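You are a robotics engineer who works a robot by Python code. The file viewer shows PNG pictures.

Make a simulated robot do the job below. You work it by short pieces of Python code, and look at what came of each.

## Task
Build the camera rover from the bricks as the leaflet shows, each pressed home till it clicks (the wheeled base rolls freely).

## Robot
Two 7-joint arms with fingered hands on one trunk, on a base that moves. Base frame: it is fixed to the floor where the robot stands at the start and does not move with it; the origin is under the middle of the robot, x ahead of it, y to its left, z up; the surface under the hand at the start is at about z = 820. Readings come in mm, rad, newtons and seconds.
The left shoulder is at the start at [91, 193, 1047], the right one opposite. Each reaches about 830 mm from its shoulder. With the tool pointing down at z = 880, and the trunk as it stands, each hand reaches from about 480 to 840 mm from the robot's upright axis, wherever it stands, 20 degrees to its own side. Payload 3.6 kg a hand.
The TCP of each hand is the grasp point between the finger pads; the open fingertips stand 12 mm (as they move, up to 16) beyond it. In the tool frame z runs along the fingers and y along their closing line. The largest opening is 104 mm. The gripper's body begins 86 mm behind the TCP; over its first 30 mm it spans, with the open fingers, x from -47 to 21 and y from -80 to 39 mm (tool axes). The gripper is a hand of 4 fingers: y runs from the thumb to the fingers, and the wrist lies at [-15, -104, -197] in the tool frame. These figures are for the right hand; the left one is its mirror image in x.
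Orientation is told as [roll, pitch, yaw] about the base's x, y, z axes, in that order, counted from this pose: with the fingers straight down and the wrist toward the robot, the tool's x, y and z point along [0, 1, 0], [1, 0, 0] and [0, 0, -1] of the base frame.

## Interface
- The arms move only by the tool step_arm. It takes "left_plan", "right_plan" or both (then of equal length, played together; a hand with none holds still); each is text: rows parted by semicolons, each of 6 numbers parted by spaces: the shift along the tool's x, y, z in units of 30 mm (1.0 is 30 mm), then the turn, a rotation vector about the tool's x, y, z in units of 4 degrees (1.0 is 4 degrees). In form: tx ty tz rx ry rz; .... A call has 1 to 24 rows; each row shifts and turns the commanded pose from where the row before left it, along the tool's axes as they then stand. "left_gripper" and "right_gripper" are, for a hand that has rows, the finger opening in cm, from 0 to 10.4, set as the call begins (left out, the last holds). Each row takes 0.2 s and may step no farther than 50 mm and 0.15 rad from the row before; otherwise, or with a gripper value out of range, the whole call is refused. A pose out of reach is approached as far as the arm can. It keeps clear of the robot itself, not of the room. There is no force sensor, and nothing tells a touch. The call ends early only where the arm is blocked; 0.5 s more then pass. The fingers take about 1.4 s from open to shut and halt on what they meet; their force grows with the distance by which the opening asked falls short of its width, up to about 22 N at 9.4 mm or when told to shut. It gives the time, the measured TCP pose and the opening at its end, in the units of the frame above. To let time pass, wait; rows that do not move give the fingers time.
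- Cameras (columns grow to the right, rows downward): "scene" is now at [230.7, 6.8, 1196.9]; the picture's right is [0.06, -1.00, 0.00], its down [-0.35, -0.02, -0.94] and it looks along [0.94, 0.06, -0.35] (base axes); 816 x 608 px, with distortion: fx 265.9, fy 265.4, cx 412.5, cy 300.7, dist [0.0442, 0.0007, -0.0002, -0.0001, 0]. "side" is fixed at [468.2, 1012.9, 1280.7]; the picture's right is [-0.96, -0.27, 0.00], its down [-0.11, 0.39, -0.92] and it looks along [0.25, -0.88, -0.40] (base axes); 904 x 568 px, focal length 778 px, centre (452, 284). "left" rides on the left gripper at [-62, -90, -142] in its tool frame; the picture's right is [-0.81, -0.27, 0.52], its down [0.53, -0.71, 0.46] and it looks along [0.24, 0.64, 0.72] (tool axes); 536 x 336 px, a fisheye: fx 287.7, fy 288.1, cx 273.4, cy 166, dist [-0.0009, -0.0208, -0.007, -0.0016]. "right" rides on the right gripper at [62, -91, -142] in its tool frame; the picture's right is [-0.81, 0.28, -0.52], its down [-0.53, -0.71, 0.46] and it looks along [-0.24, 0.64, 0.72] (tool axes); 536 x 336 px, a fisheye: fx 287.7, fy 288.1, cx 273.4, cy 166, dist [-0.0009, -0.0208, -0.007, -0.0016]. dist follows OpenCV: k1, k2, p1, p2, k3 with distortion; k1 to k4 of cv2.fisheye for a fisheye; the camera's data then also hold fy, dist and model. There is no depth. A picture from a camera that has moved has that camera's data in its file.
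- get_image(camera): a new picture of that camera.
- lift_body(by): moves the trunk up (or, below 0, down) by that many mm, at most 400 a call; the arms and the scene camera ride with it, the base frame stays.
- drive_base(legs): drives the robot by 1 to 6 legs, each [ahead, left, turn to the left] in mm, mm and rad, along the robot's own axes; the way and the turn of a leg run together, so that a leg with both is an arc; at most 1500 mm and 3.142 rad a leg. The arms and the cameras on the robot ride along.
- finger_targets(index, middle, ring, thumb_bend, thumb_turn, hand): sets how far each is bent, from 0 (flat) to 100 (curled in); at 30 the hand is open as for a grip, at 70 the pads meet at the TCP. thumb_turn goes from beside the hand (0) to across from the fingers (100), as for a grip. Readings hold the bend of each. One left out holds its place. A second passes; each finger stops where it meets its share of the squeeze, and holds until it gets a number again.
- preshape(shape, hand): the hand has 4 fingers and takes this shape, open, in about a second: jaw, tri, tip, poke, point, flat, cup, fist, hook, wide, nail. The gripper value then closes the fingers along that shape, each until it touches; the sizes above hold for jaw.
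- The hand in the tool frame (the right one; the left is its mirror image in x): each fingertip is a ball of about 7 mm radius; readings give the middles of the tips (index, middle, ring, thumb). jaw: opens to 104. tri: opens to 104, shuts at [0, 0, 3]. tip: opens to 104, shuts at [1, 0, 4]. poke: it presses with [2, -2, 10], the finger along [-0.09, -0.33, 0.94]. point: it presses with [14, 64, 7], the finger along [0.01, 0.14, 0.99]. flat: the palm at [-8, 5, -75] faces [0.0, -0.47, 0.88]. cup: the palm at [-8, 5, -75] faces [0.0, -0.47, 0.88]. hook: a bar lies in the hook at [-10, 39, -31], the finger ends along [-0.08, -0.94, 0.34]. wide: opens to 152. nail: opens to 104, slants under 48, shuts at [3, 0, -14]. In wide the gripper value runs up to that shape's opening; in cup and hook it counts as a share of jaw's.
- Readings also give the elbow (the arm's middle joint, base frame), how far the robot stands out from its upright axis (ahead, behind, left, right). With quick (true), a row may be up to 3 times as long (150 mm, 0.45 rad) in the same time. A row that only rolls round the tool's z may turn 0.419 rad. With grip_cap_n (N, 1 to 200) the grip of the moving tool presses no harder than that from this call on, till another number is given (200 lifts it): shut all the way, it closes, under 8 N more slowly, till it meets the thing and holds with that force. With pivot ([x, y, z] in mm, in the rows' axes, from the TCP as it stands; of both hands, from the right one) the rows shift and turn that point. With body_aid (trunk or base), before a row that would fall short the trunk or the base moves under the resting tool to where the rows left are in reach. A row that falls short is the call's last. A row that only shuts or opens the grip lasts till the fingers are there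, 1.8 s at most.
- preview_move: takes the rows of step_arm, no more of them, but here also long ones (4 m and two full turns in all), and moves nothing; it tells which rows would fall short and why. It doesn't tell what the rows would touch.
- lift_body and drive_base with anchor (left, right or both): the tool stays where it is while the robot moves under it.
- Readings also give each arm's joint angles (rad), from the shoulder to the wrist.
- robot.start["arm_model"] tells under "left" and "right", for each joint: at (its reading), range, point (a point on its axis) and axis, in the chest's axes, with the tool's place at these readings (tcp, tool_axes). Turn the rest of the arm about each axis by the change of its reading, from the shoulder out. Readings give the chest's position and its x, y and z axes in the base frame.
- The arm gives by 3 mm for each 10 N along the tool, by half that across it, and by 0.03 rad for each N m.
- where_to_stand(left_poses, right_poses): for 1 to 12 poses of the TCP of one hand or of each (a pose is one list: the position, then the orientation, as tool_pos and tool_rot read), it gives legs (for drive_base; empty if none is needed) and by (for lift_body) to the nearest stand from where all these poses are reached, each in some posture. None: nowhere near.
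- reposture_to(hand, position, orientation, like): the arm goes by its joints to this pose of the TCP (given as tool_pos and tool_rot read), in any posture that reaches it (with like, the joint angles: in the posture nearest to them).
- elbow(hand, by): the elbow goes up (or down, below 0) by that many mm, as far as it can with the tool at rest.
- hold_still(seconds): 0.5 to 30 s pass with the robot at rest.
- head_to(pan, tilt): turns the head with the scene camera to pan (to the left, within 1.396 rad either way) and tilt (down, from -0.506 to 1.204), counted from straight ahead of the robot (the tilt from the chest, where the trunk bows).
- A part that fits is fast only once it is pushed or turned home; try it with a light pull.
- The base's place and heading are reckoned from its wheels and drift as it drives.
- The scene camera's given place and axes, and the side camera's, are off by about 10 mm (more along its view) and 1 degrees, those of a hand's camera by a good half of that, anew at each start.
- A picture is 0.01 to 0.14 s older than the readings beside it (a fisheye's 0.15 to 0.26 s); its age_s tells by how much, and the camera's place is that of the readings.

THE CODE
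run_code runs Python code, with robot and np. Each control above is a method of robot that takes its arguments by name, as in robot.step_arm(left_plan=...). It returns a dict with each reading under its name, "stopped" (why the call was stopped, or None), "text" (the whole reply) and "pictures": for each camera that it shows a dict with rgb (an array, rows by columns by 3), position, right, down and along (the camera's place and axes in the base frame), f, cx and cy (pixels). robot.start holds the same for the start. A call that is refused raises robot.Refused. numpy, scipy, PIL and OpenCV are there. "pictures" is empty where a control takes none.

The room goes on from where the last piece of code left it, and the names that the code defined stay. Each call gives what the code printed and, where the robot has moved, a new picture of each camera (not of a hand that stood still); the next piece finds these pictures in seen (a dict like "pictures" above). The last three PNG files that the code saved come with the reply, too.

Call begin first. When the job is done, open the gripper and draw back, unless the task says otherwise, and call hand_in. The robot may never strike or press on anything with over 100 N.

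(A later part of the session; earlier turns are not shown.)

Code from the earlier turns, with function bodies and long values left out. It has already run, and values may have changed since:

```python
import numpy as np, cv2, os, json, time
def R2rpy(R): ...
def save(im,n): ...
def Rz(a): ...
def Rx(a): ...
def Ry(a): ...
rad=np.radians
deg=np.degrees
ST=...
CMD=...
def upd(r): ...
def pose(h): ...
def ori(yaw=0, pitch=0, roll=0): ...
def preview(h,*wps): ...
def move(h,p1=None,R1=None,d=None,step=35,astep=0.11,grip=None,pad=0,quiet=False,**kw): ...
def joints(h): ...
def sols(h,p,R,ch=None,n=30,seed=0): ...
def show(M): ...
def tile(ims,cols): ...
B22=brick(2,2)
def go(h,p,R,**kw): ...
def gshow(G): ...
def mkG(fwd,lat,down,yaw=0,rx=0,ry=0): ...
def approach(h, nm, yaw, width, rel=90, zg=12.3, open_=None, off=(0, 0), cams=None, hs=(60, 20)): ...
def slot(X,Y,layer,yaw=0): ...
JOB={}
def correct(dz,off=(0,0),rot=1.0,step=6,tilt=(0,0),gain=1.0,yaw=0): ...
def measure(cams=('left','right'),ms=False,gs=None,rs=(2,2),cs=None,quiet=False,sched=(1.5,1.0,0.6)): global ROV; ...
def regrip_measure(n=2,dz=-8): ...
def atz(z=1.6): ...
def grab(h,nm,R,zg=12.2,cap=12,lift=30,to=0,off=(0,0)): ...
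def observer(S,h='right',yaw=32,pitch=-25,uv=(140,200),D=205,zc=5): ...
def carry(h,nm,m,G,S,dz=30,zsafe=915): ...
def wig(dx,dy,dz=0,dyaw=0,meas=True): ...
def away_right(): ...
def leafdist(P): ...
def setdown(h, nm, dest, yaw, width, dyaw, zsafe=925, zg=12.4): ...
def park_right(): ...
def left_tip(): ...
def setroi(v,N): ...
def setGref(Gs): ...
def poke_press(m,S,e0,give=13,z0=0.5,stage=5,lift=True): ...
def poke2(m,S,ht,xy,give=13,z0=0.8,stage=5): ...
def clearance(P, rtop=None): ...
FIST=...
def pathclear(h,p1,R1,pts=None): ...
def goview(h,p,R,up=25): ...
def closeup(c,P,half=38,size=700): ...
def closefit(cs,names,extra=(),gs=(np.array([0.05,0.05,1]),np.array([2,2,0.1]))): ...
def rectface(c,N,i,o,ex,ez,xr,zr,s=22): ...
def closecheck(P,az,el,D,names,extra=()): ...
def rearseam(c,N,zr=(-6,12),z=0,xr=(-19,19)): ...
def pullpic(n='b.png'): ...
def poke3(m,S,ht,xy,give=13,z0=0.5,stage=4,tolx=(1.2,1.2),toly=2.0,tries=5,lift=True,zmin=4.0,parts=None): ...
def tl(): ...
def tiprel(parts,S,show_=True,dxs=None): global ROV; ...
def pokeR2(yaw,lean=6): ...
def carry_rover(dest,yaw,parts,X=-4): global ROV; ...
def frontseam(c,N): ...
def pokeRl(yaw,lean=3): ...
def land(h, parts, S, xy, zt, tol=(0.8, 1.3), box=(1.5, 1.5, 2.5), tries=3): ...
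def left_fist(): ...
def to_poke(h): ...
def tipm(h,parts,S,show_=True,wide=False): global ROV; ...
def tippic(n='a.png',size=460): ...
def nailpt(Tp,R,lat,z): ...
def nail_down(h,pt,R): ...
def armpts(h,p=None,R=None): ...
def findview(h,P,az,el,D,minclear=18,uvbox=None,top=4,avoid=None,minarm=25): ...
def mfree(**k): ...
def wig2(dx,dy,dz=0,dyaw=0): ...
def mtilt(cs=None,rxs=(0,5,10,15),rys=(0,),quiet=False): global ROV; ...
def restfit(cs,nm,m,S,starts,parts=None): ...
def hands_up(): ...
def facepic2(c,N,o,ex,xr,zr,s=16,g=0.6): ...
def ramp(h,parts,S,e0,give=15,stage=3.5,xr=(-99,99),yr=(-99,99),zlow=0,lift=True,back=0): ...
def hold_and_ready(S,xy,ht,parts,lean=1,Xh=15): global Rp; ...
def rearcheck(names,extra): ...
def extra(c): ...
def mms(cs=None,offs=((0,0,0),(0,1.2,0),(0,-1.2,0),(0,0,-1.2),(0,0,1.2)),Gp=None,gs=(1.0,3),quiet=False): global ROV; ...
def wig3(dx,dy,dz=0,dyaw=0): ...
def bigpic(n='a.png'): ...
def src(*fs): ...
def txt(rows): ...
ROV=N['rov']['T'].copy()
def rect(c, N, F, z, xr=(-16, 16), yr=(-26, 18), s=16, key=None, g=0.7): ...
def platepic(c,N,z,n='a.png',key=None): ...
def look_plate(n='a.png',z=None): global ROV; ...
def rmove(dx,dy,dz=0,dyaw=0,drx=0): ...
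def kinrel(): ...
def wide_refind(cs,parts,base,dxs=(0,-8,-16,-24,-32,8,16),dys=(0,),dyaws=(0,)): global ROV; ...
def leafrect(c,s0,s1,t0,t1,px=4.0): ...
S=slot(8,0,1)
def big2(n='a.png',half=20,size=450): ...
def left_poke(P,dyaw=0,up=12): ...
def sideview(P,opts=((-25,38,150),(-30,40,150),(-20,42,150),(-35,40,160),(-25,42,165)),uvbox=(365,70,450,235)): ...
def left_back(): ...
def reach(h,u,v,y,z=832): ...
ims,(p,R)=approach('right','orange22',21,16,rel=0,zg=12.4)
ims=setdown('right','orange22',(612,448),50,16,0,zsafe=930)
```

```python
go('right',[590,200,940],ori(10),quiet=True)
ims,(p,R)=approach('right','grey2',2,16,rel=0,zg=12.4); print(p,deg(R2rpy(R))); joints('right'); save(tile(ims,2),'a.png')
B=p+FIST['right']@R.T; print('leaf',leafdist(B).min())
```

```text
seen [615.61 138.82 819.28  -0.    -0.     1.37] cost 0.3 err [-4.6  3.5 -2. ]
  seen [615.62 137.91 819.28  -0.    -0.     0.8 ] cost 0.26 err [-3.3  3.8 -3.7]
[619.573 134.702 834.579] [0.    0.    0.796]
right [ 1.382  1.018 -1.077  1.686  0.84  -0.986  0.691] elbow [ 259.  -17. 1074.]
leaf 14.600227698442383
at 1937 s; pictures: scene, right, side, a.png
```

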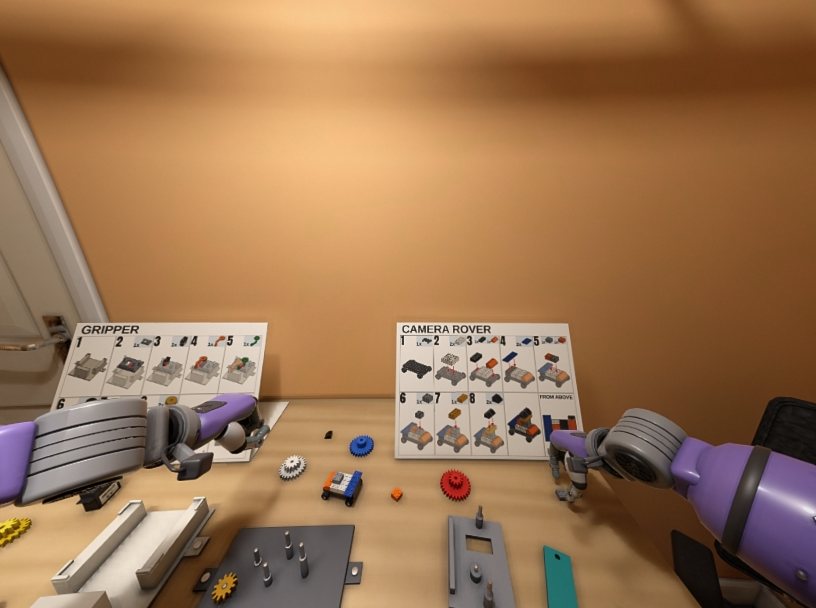

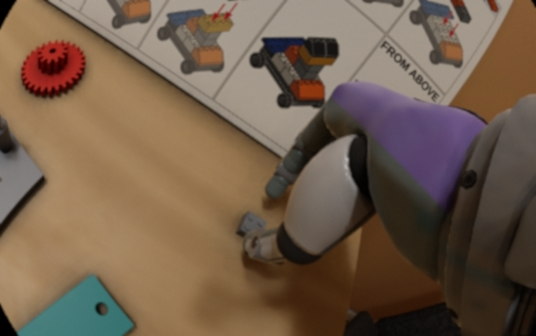

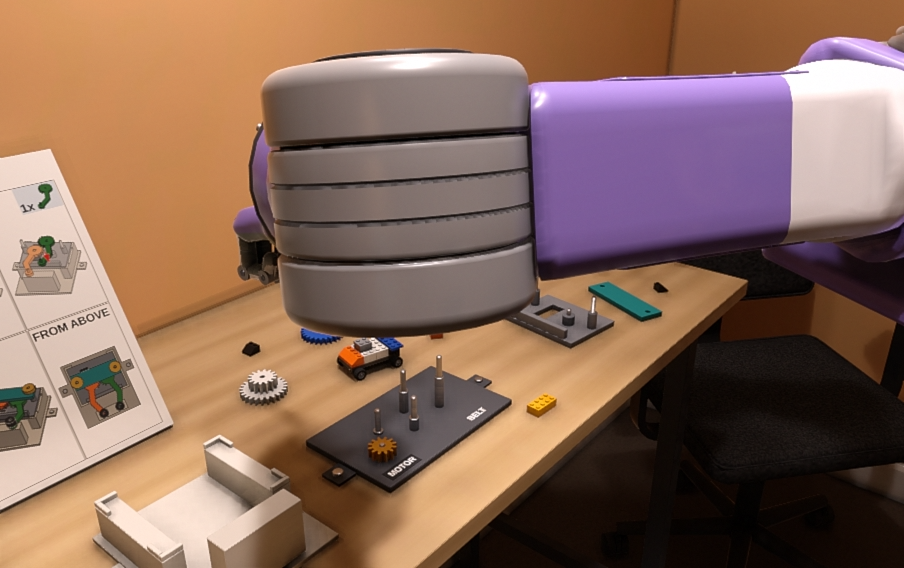

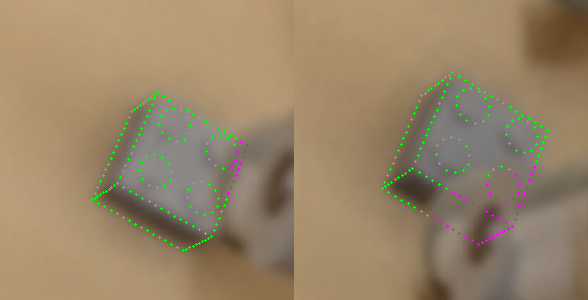

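```python
ims=grab('right','grey2',R,zg=12.3,cap=12); print(ST['right_opening']); save(tile(ims,3),'b.png'); assert 8<ST['right_opening']<17
ims=setdown('right','grey2',(550,445),45,16,0,zsafe=930); save(tile(ims,3),'a.png')
print(preview('right',([480,200,940],ori(0)),([457,146,900],ori(-37)),([457,146,832],ori(-37)))[:200])
print(preview('right',([480,200,940],ori(40)),([457,146,900],ori(53)),([457,146,832],ori(53)))[:200])
```

```text
at [ 0.7 -0.9  0.5]
right [616.1 136.6 859.6] [0.3 0.  1.1] err [-2.3  4.2 -3.6] [0.29 0.   0.29] open 17.5 stop None t 1945.6
[1.9, 13.0, 3.5] [-0.1, -13.0, 1.3]
17.5
Traceback (most recent call last):
  File "code234", line 1, in <module>
    ims=grab('right','grey2',R,zg=12.3,cap=12); print(ST['right_opening']); save(tile(ims,3),'b.png'); assert 8<ST['right_opening']<17
                                                                                                              ^^^^^^^^^^^^^^^^^^^^^^^^
AssertionError
at 1946 s; pictures: scene, right, side, b.png
```

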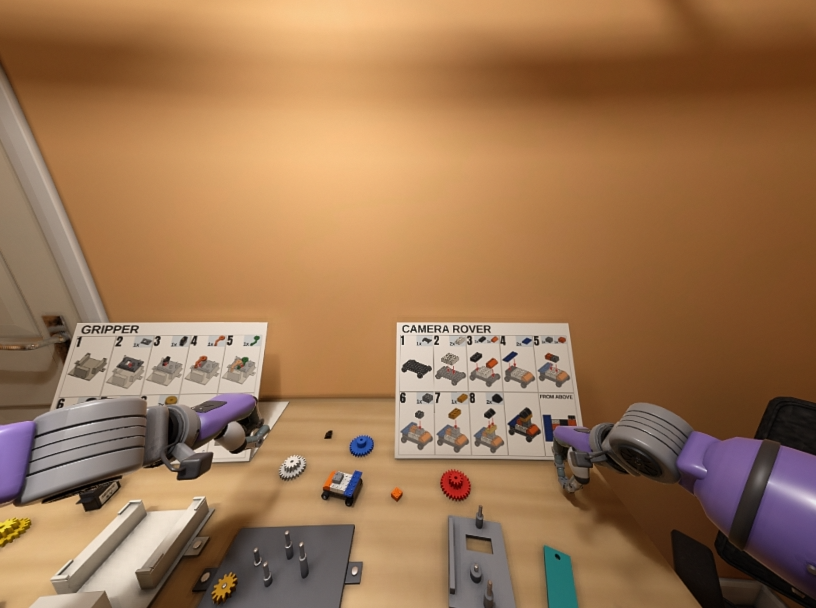

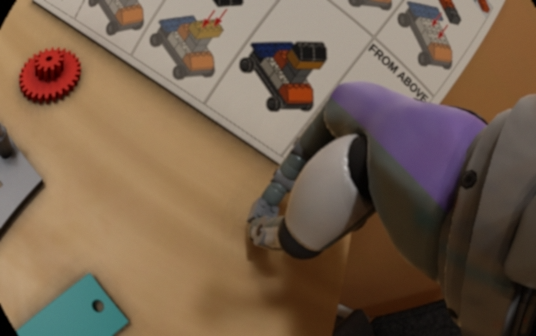

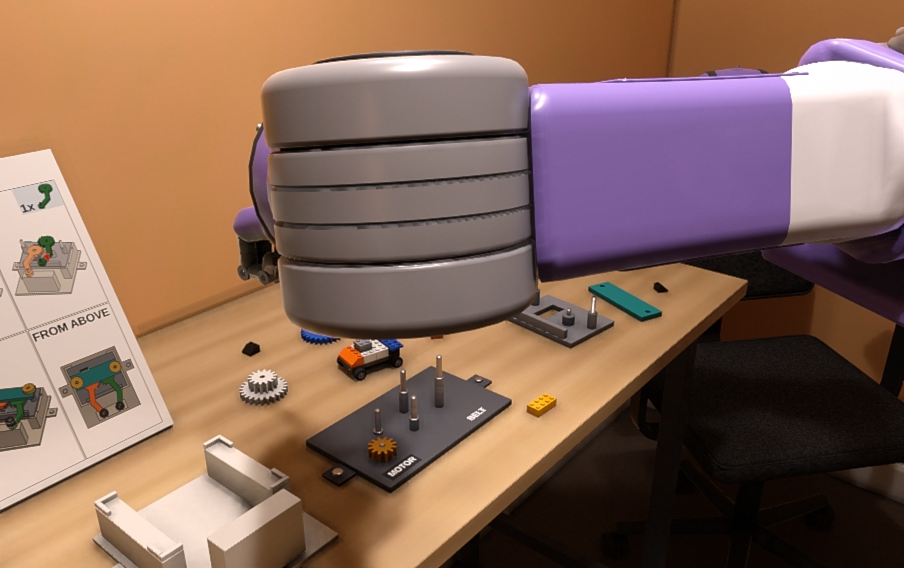

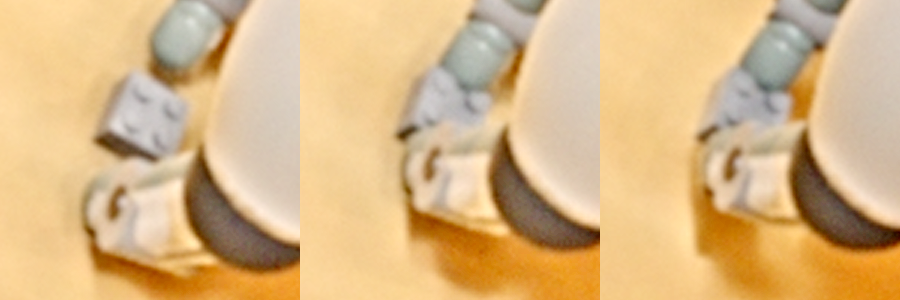

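```python
ims=setdown('right','grey2',(550,445),45,16,0,zsafe=930,zg=12.8); save(tile(ims,3),'a.png')
print(preview('right',([480,200,940],ori(0)),([457,146,900],ori(-37)),([457,146,832],ori(-37)))[:200])
print(preview('right',([480,200,940],ori(40)),([457,146,900],ori(53)),([457,146,832],ori(53)))[:200])
```

```text
right [547.2 448.8 832.2] [ 0.5 -0.2 45. ] err [-2.8  3.8 -1.9] [0.45 0.2  0.04] open 15.6 stop None t 1954.4
staged [546.86 450.05 819.3   -0.    -0.    46.07] 0.34
every row is in reach
right fingertips at the last pose, as now bent (base frame): [[487.0, -63.0, 825.0], [467.0, -45.0, 876.0], [451.0, -50.0, 884.0], [466.0, -25.0, 826.0]]
every row is in reach
right fingertips at the last pose, as now bent (base frame): [[496.0, -33.0, 825.0], [477.0, -54.0, 876.0], [483.0, -69.0, 884.0], [457.0, -55.0, 826.0]]
at 1960 s; pictures: scene, right, side, a.png
```

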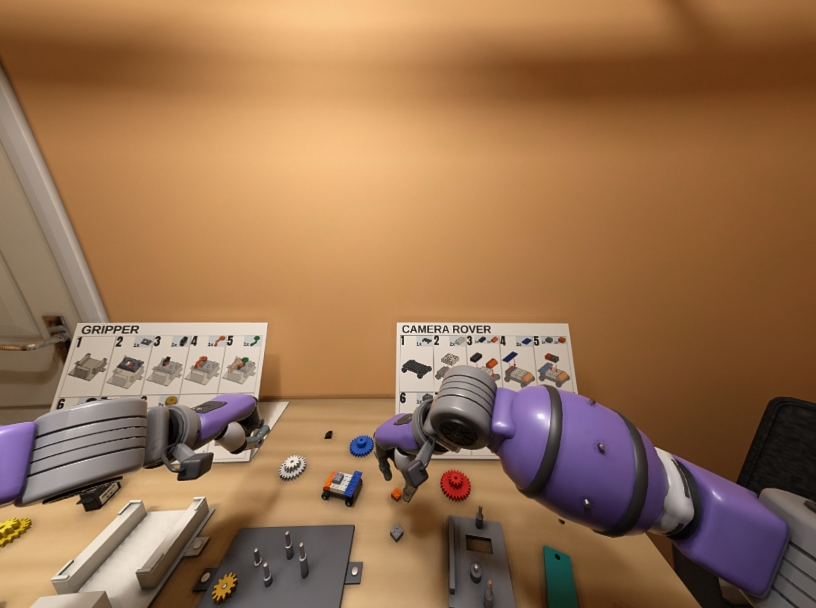

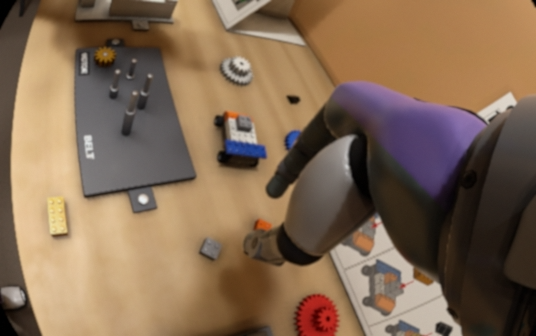

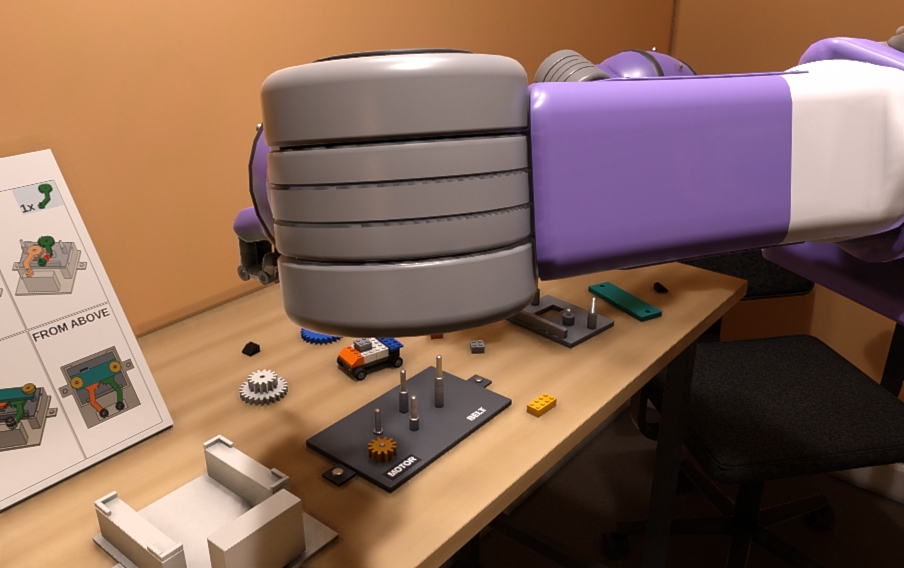

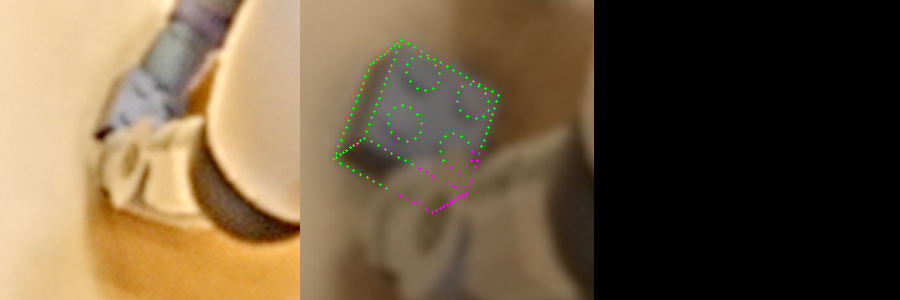

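```python
park_right(); go('left',[600,600,960],ori(-25,-5),quiet=True); left_tip(); go('left',[605,490,935],ori(-39),quiet=True)
ims,(p,R)=approach('left','orange22',-39,16,rel=0,zg=12.4); print(p,deg(R2rpy(R))); joints('left'); save(tile(ims,2),'a.png')
```

```text
seen [608.5  452.75 819.3   -0.    -0.    51.2 ] cost 1.01 err [-3.8 -4.9 -6.8]
  seen [609.6  453.26 819.3   -0.    -0.    51.91] cost 1.03 err [-2.1 -3.7 -5.7]
[611.962 457.343 837.936] [  0.      0.    -38.088]
left [ 2.089  0.518 -2.007  1.625  1.124 -0.593  0.723] elbow [ 390.  752. 1169.]
at 1968 s; pictures: scene, right, left, side, a.png
```

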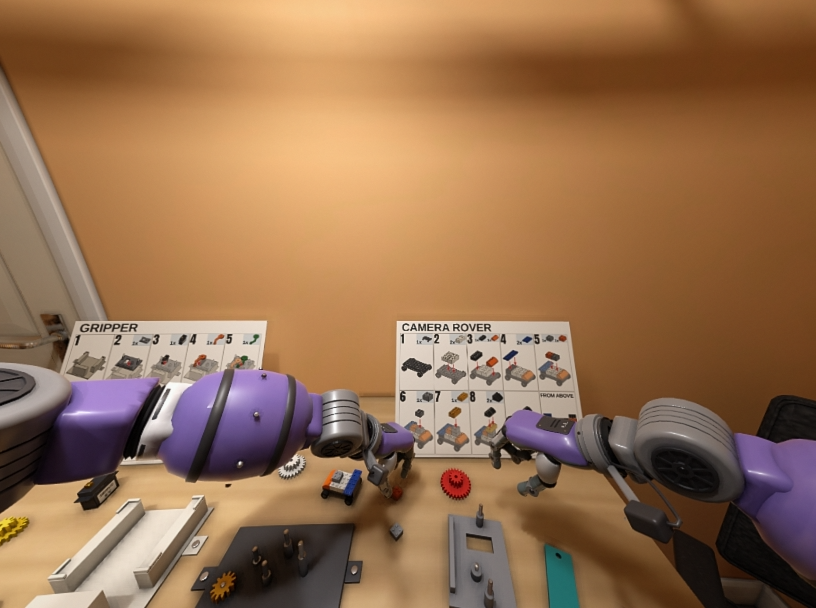

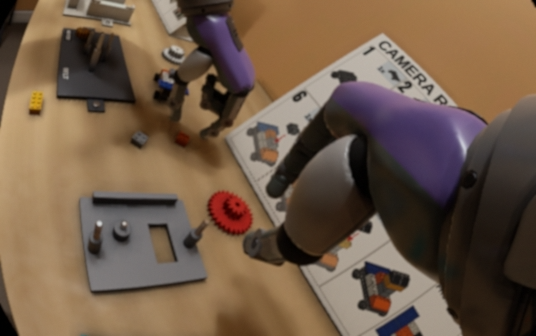

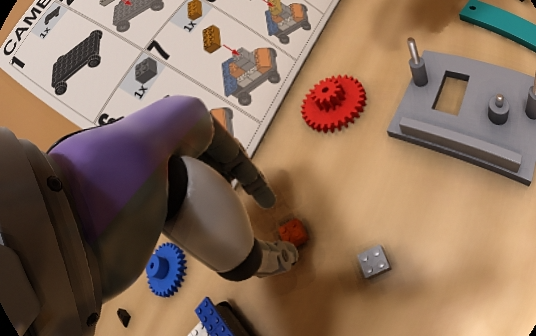

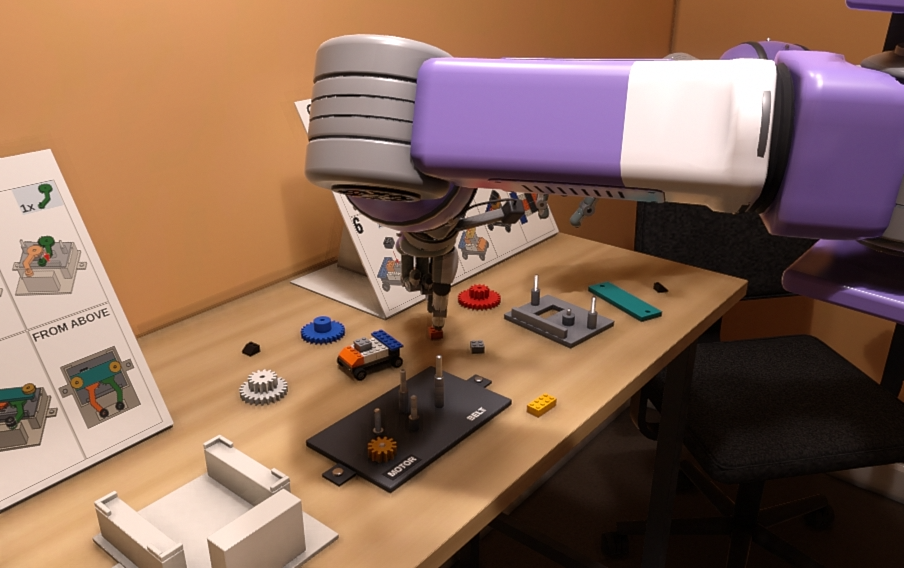

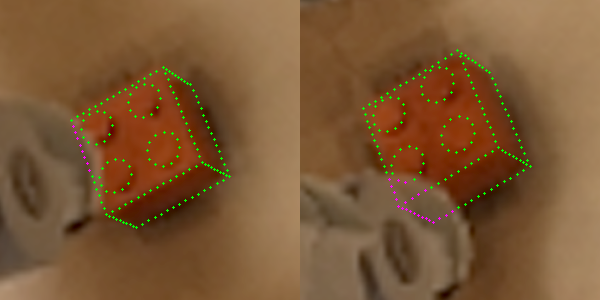

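```python
ims=grab('left','orange22',R,zg=12.3,cap=12); save(tile(ims,3),'b.png'); print(ST['left_opening']); assert 8<ST['left_opening']<19
S=slot(-8,0,1); carry('left','orange22',B22,mkG(0.3,-1,13,90),S,dz=36)
observer(S,yaw=38); regrip_measure(3,-6); big2()
```

```text
at [ 1.1 -0.5  0.6]
left [610.4 454.3 857.8] [  0.1  -0.1 -38.3] err [-2.2 -4.4 -5.2] [ 0.05 -0.12 -0.19] open 5.5 stop None t 1976.3
[-1.2, 7.7, 4.2] [0.2, -16.8, 4.0]
5.5
Traceback (most recent call last):
  File "code237", line 1, in <module>
    ims=grab('left','orange22',R,zg=12.3,cap=12); save(tile(ims,3),'b.png'); print(ST['left_opening']); assert 8<ST['left_opening']<19
                                                                                                               ^^^^^^^^^^^^^^^^^^^^^^^
AssertionError
at 1977 s; pictures: scene, left, side, b.png
```

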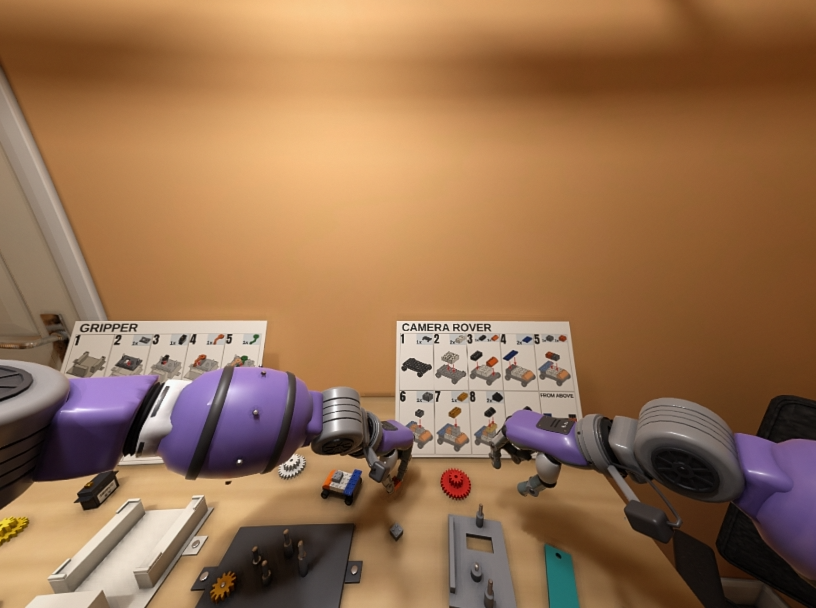

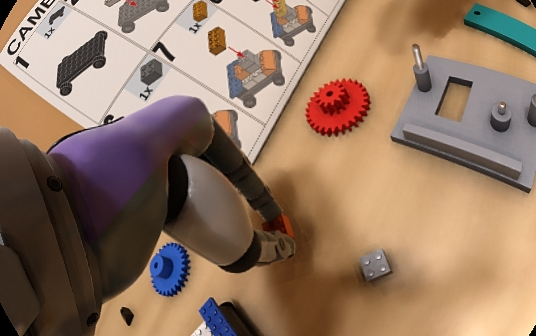

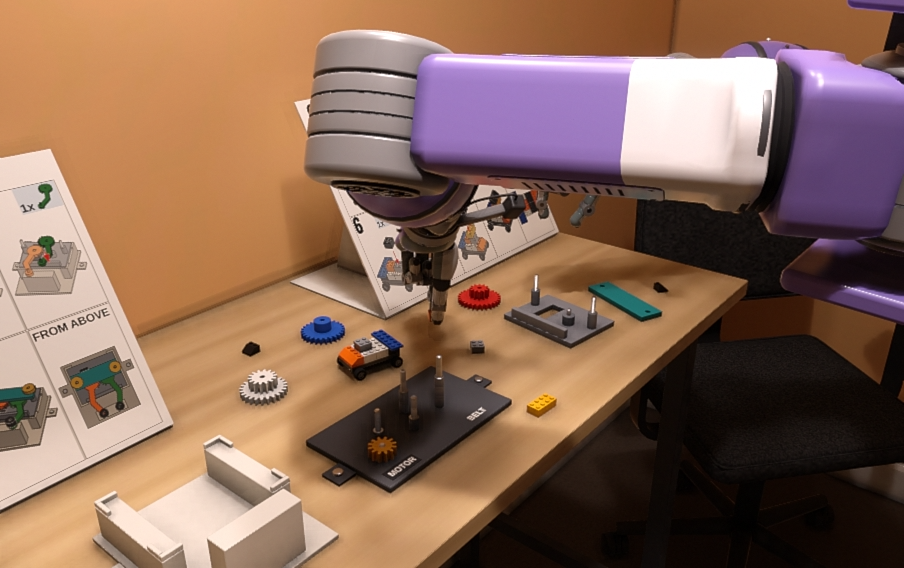

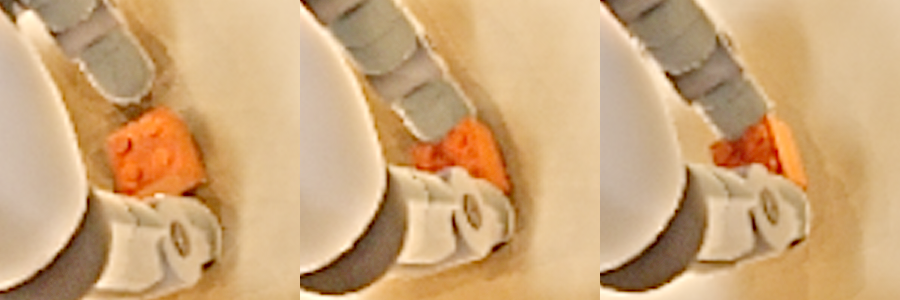

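```python
S=slot(-8,0,1); carry('left','orange22',B22,mkG(-4.3,-1,13,90),S,dz=36); print(ST['left_fingertips'])
observer(S,yaw=38); regrip_measure(3,-6); big2(); print(ST['left_fingertips'])
```

```text
left [ 2.159  0.712 -2.     1.775  0.949 -0.824  1.138] elbow [ 360.  806. 1191.]
[[-1.2, 7.7, 4.2], [8.9, -3.6, -58.9], [25.3, -3.5, -65.5], [-0.7, -17.4, 4.2]]
observer [662. 484. 900.] leaf clear 25 zmin 889
rel [-5.54  1.66 33.33  3.47  2.85  1.07] G [ -4.33  -0.3  -12.13   3.71   3.12  91.17] rov [619.63 561.28  75.57] e [-3.1 -2.6 -3.5] cost [1.24, 0.97]
rel [-5.16  1.29 26.57  1.51  2.06  0.57] G [ -3.84   0.13 -12.92   1.75   2.36  90.69] rov [620.18 561.07  75.59] e [-2.7 -2.8 -3.5] cost [1.31, 0.99]
rel [-4.72 -0.02 20.51  1.86  1.43  0.44] G [ -3.34   0.61 -13.72   2.11   1.73  90.52] rov [619.6  561.08  75.55] e [-2.5 -3.  -2.8] cost [1.32, 1.02]
Gref [ -3.84   0.15 -12.92   2.52   2.41  90.79]
[[-1.2, 7.7, 4.2], [8.9, -3.6, -58.9], [25.3, -3.5, -65.5], [-0.1, -17.0, 3.8]]
at 1987 s; pictures: scene, right, left, side, a.png
```

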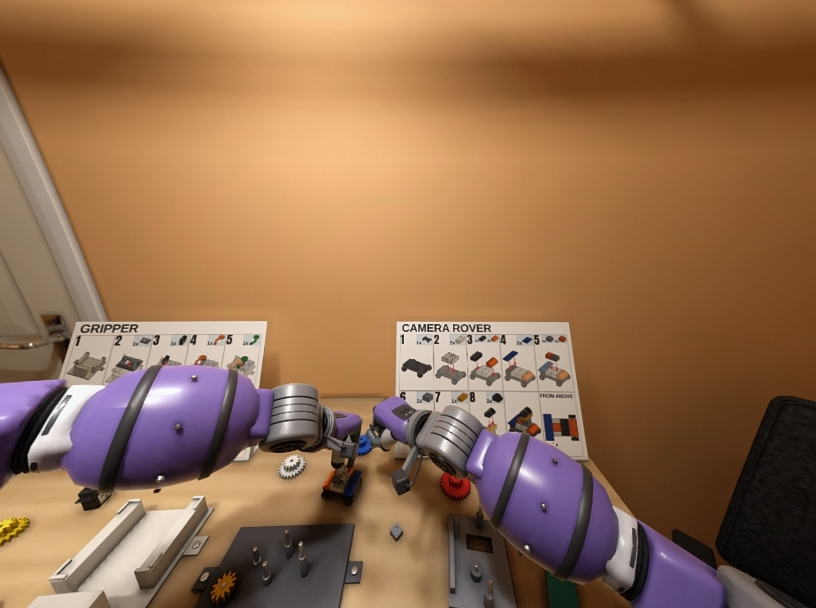

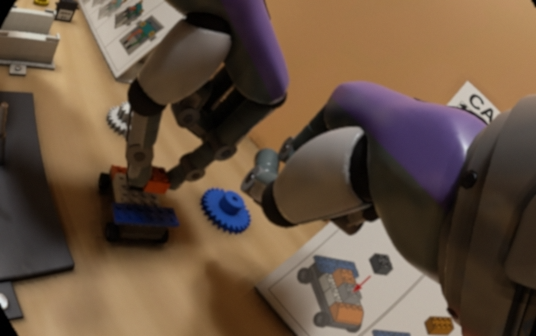

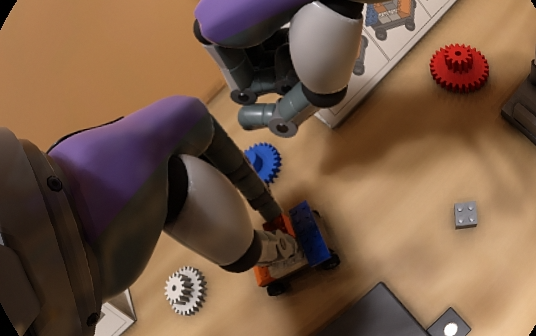

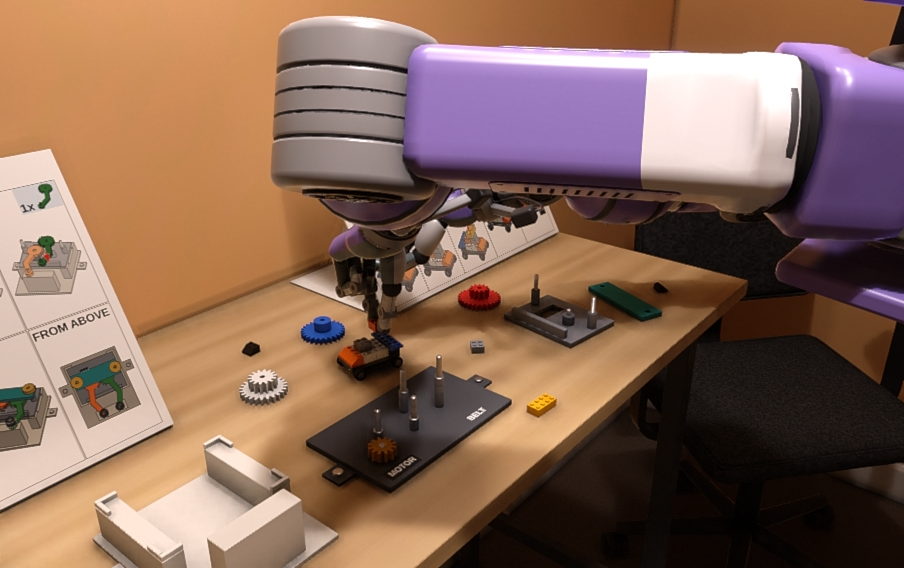

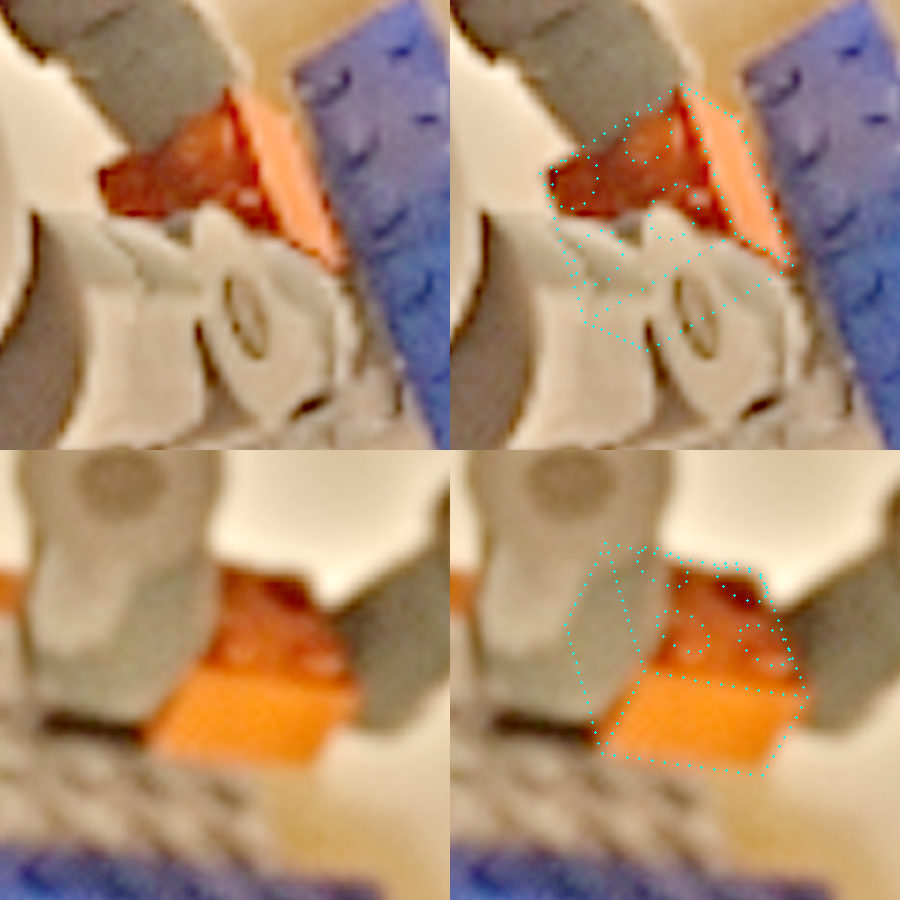

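```python
correct(14,(-2,0),rot=0.7); measure(gs=(1.0,2)); correct(6,(-1.8,0),rot=0.5); measure(gs=(1.0,2)); setGref(JOB['Gs'][-5:])
measure(); s=show(JOB['rel']); wig(-s[0]+0.6,-s[1],5.2-s[2]); big2()
```

```text
rel [-3.79  0.87 14.71  1.73  1.28  0.01] G [ -3.64   0.29 -13.2    3.     2.46  90.72] rov [620.02 560.94  75.59] e [-2.9 -4.4 -2.6] cost [1.38, 1.05]
rel [-3.72 -1.82  4.95  3.84  2.98 -6.49] G [ -2.49  -0.54 -14.27   6.1    5.    84.74] rov [620.62 561.34  76.05] e [-1.9 -5.3 -2.6] cost [1.46, 1.11]
Gref [ -3.53   0.04 -13.25   3.35   2.91  89.56]
rel [-3.96 -0.96  5.53  0.63  1.52  7.41] G [ -3.36  -0.75 -13.4    3.3    2.94  98.6 ] rov [620.58 561.34  76.07] e [-1.9 -5.3 -2.9] cost [1.44, 1.08]
   wig [ 4.6  1.  -0.3  0. ] -> xy [ 1.   -2.27] z 6.06 yaw 5.07 rov [620.68 563.86  76.12] give -2.2
at 1992 s; pictures: scene, left, side, a.png
```

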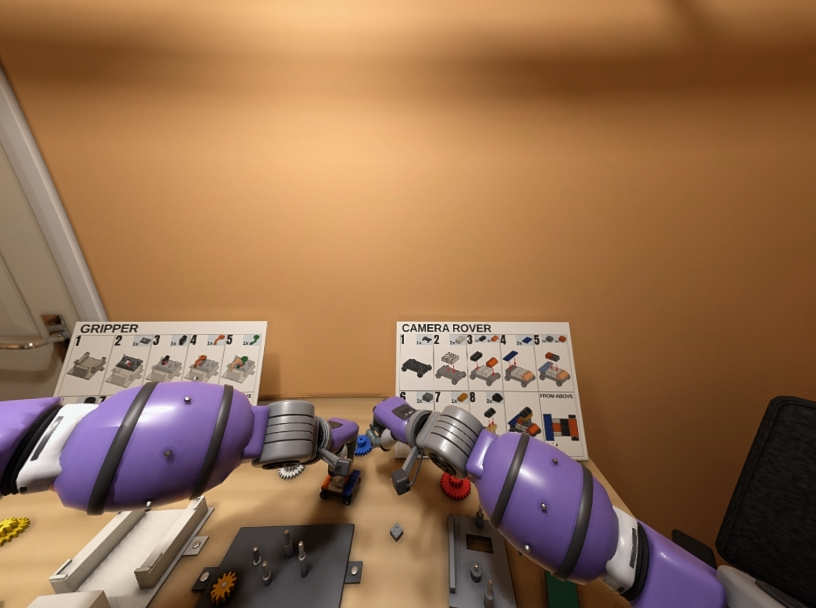

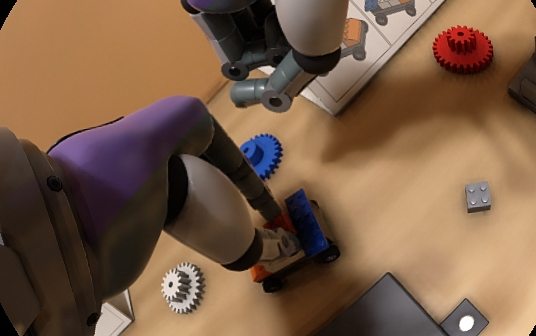

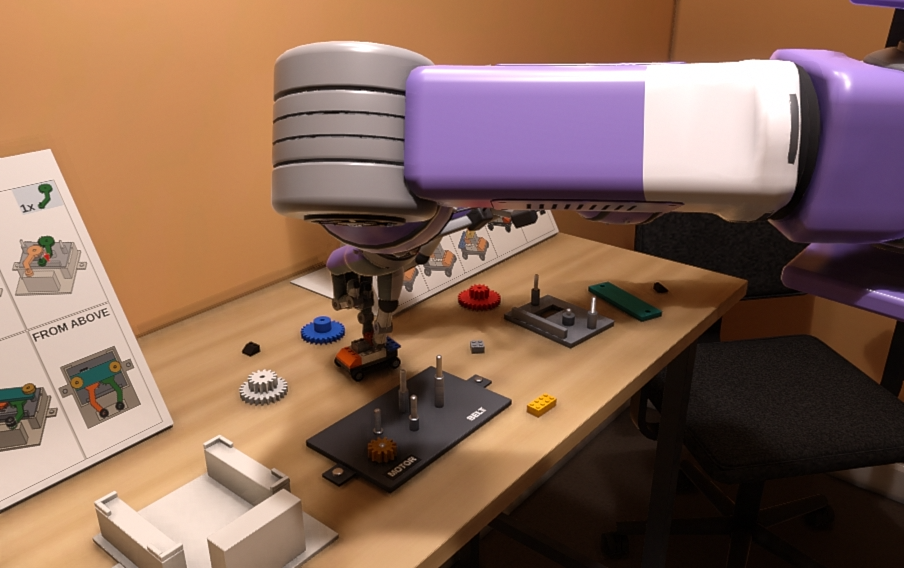

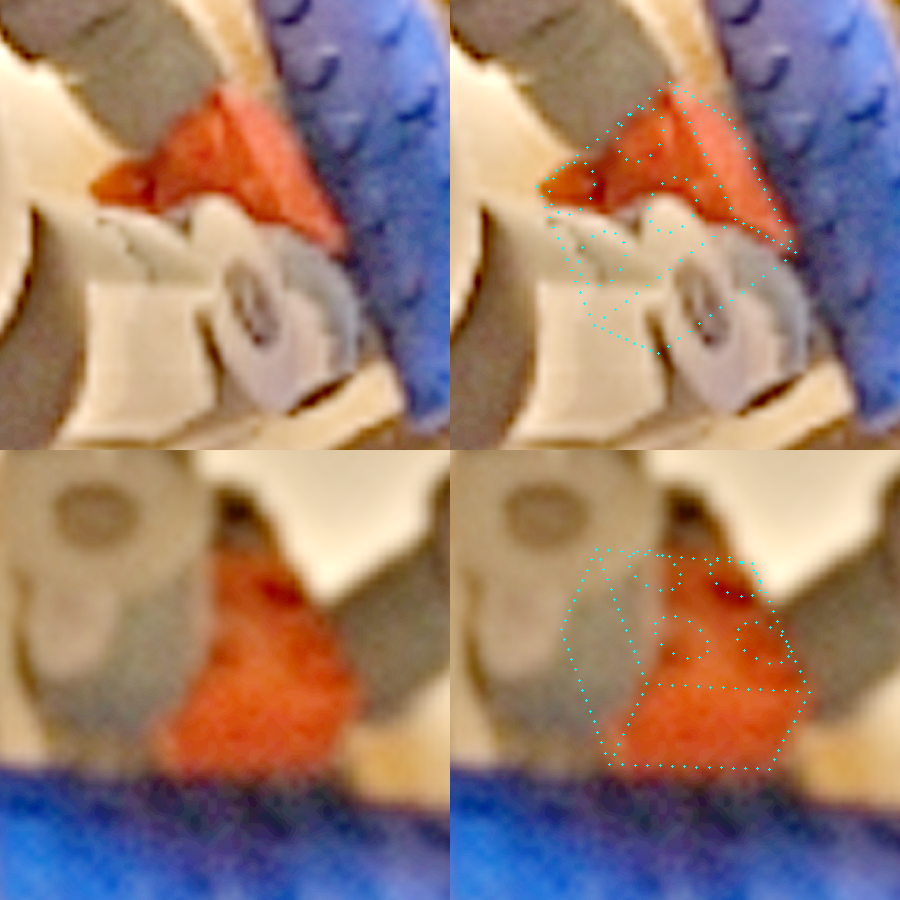

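```python
print(show(JOB['rel']),gshow(JOB['G']),ST['left_fingertips'])
def mloose(gs=(np.array([0.8,0.8,0.4]),np.array([1.5,1.5,4]))):
    JOB['Gref']=JOB['Gref'].copy(); JOB['Gref'][:3,:3]=JOB['G'][:3,:3]; measure(gs=gs,sched=(2,1.2,1.0,0.6)); return show(JOB['rel'])
def lmove(dx,dy,dz=0,dyaw=0,drx=0,dry=0):
    h=JOB['h']; N=JOB['N']; arm=N[h]['T'][:3,3]-(N[h]['T']@N['g']['T'])[:3,3]; A=(ROV@JOB['S'])[:3,:3]; dR=A@Rz(rad(dyaw))@Rx(rad(drx))@Ry(rad(dry))@A.T
    move(h,d=A@[dx,dy,dz]+dR@arm-arm,R1=dR@CMD[h][1],quiet=True,step=10)
s=mloose(); lmove(0.6,-s[1]*0.8,0,-0.8*s[5]); s=mloose(); big2()
```

```text
[-0.98  0.62  6.06  0.74  1.41  5.07] [ -3.67  -0.7  -13.18   3.34   2.91  96.28] [[-0.5, 7.6, 4.0], [8.9, -3.6, -58.9], [25.3, -3.5, -65.5], [-0.9, -16.9, 3.8]]
rel [-0.6   1.02  6.51  0.44  1.65 -0.68] G [ -4.07   0.58 -12.86   2.88   3.42  90.59] rov [620.95 564.74  76.15] e [-2.5 -4.2 -2.1] cost [1.48, 1.14]
rel [-0.86  1.09  6.32 -0.19  1.96  0.63] G [ -3.97   0.26 -12.8    2.22   3.7   91.32] rov [621.88 565.86  76.12] e [-2.6 -3.4 -2.4] cost [1.49, 1.14]
at 1993 s; pictures: scene, side, a.png
```

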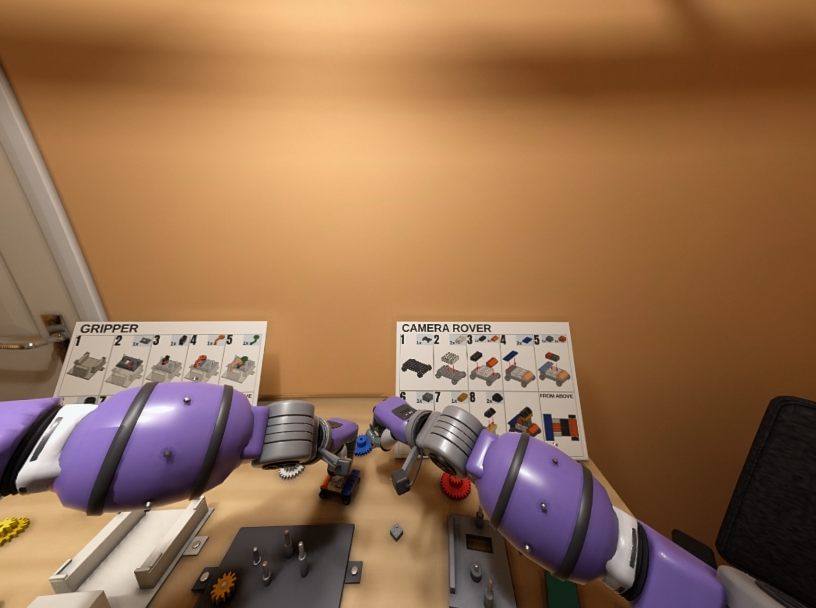

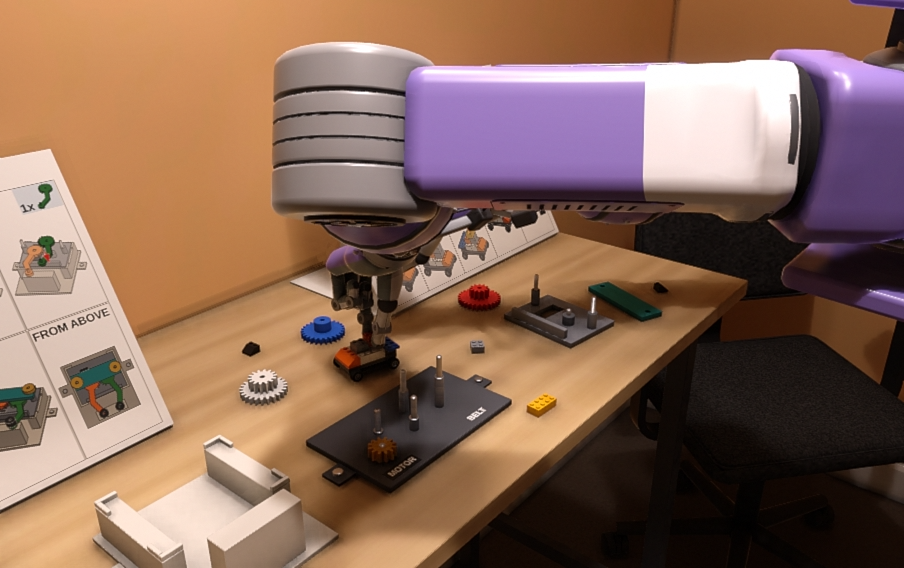

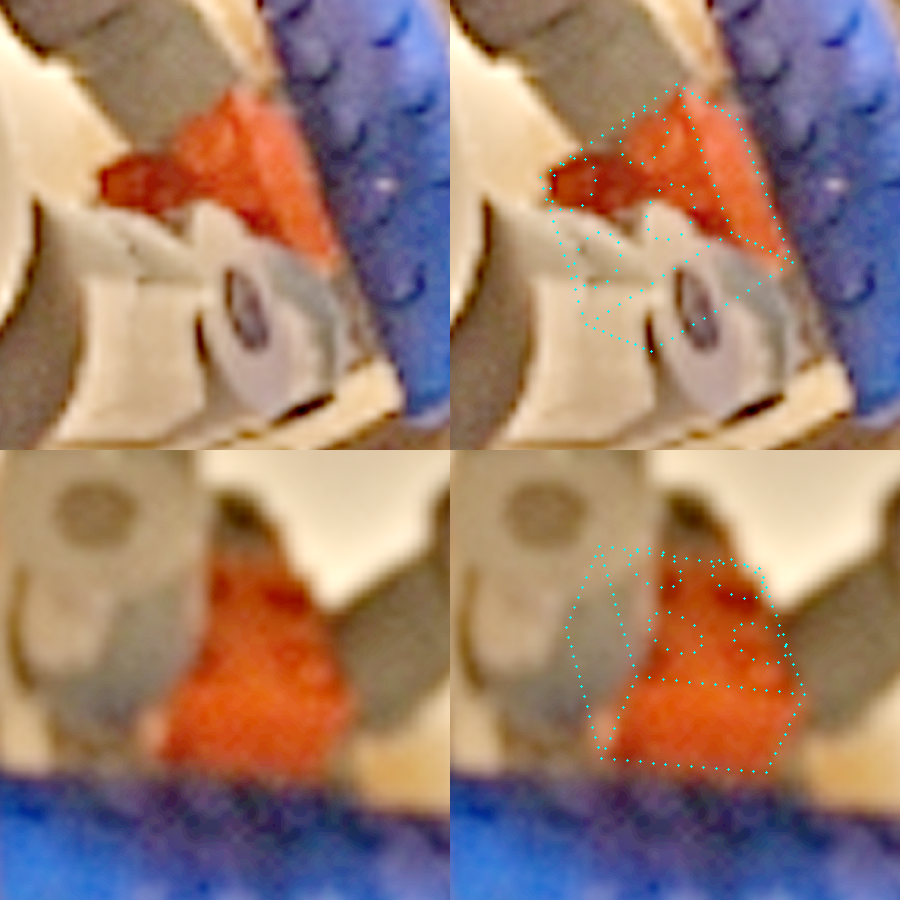

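```python
lmove(0.3,-0.2,-3,0,0,-1.2); s=mloose(); print('give',(pose('left')[0]-CMD['left'][0])[2].round(1))
lmove(0.2,0,-2.6); s=mloose(); print('give',(pose('left')[0]-CMD['left'][0])[2].round(1),atz(1.3)); big2()
```

```text
rel [-0.3   0.29  3.07 -1.22  0.09 -0.2 ] G [ -3.74   0.48 -13.09   0.86   3.16  90.43] rov [622.02 566.21  76.07] e [-2.1 -3.2 -2.4] cost [1.46, 1.06]
give -4.4
rel [-0.38 -0.2   2.44 -2.62 -1.17 -1.1 ] G [ -3.45   0.51 -13.06  -0.41   1.99  89.43] rov [621.54 566.21  75.96] e [-2.5 -3.5 -0.5] cost [1.47, 1.06]
give -1.3 [ 0.162 -0.921]
at 1996 s; pictures: scene, left, side, a.png
```

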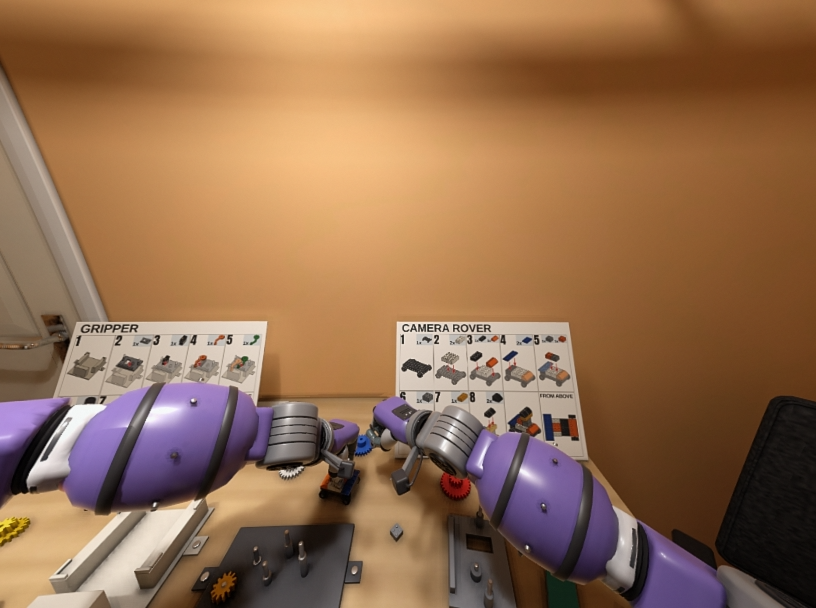

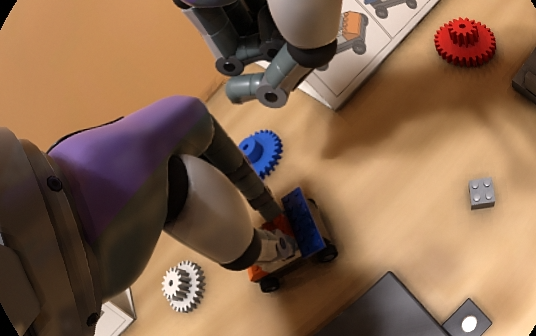

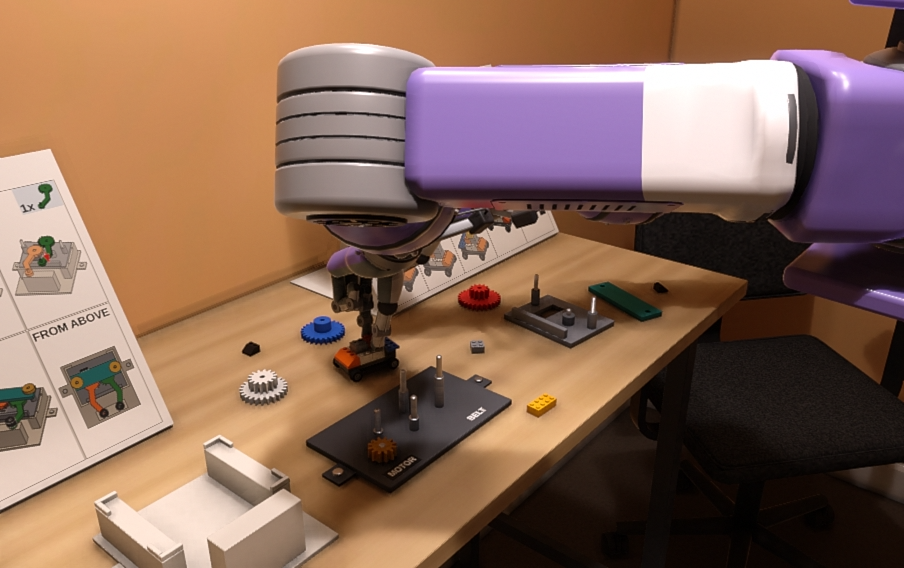

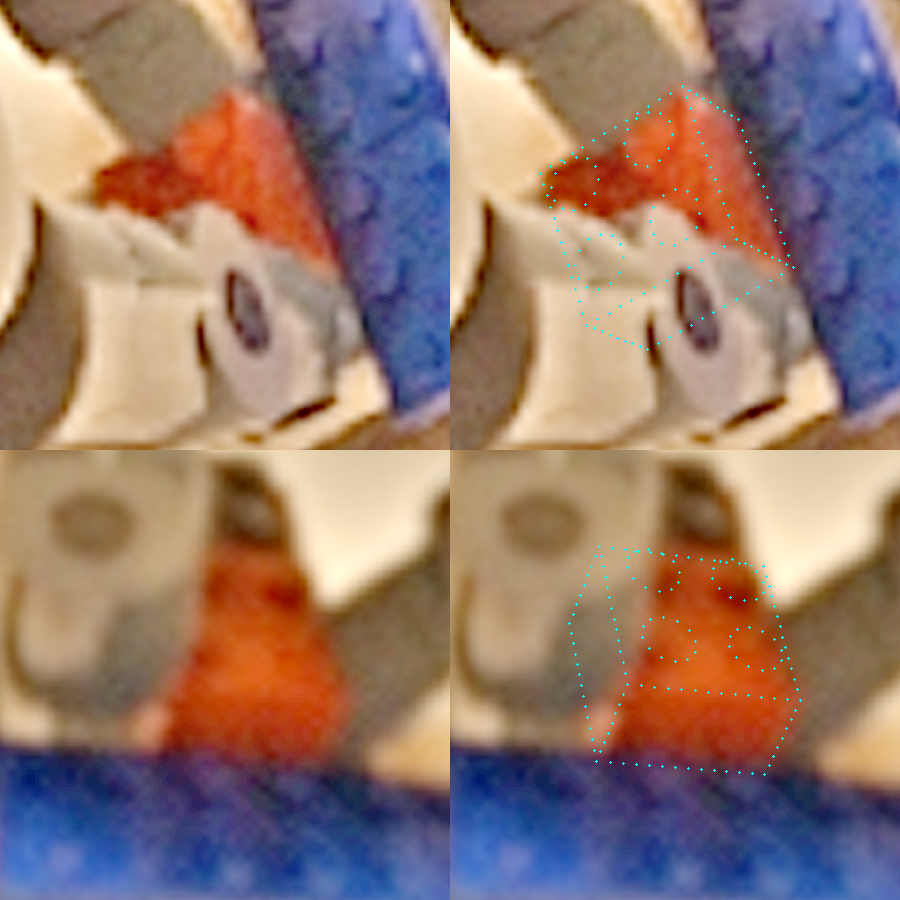

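```python
def gv(): return round(float((pose(JOB['h'])[0]-CMD[JOB['h']][0])[2]),1)
lmove(0,1.2,0.6,0,1.0); s=mloose(); print('give',gv(),atz(1.3))
lmove(0,0.8,0); s=mloose(); print('give',gv(),atz(1.3)); big2()
```

```text
rel [-3.12 -0.44  2.37 -2.03 -3.45 -2.04] G [ -2.63  -2.01 -13.17  -0.72  -0.39  88.39] rov [621.64 566.36  75.95] e [-1.9 -3.7 -1. ] cost [1.38, 1.02]
give -1.9 [-2.633 -1.093]
rel [-2.91 -1.45  2.5  -1.98 -5.39 -2.48] G [ -1.37  -1.95 -12.95  -0.53  -2.36  87.9 ] rov [621.43 566.79  75.97] e [-1.5 -3.2 -1.1] cost [1.38, 1.06]
give -2.0 [-2.362 -2.208]
at 1998 s; pictures: scene, side, a.png
```

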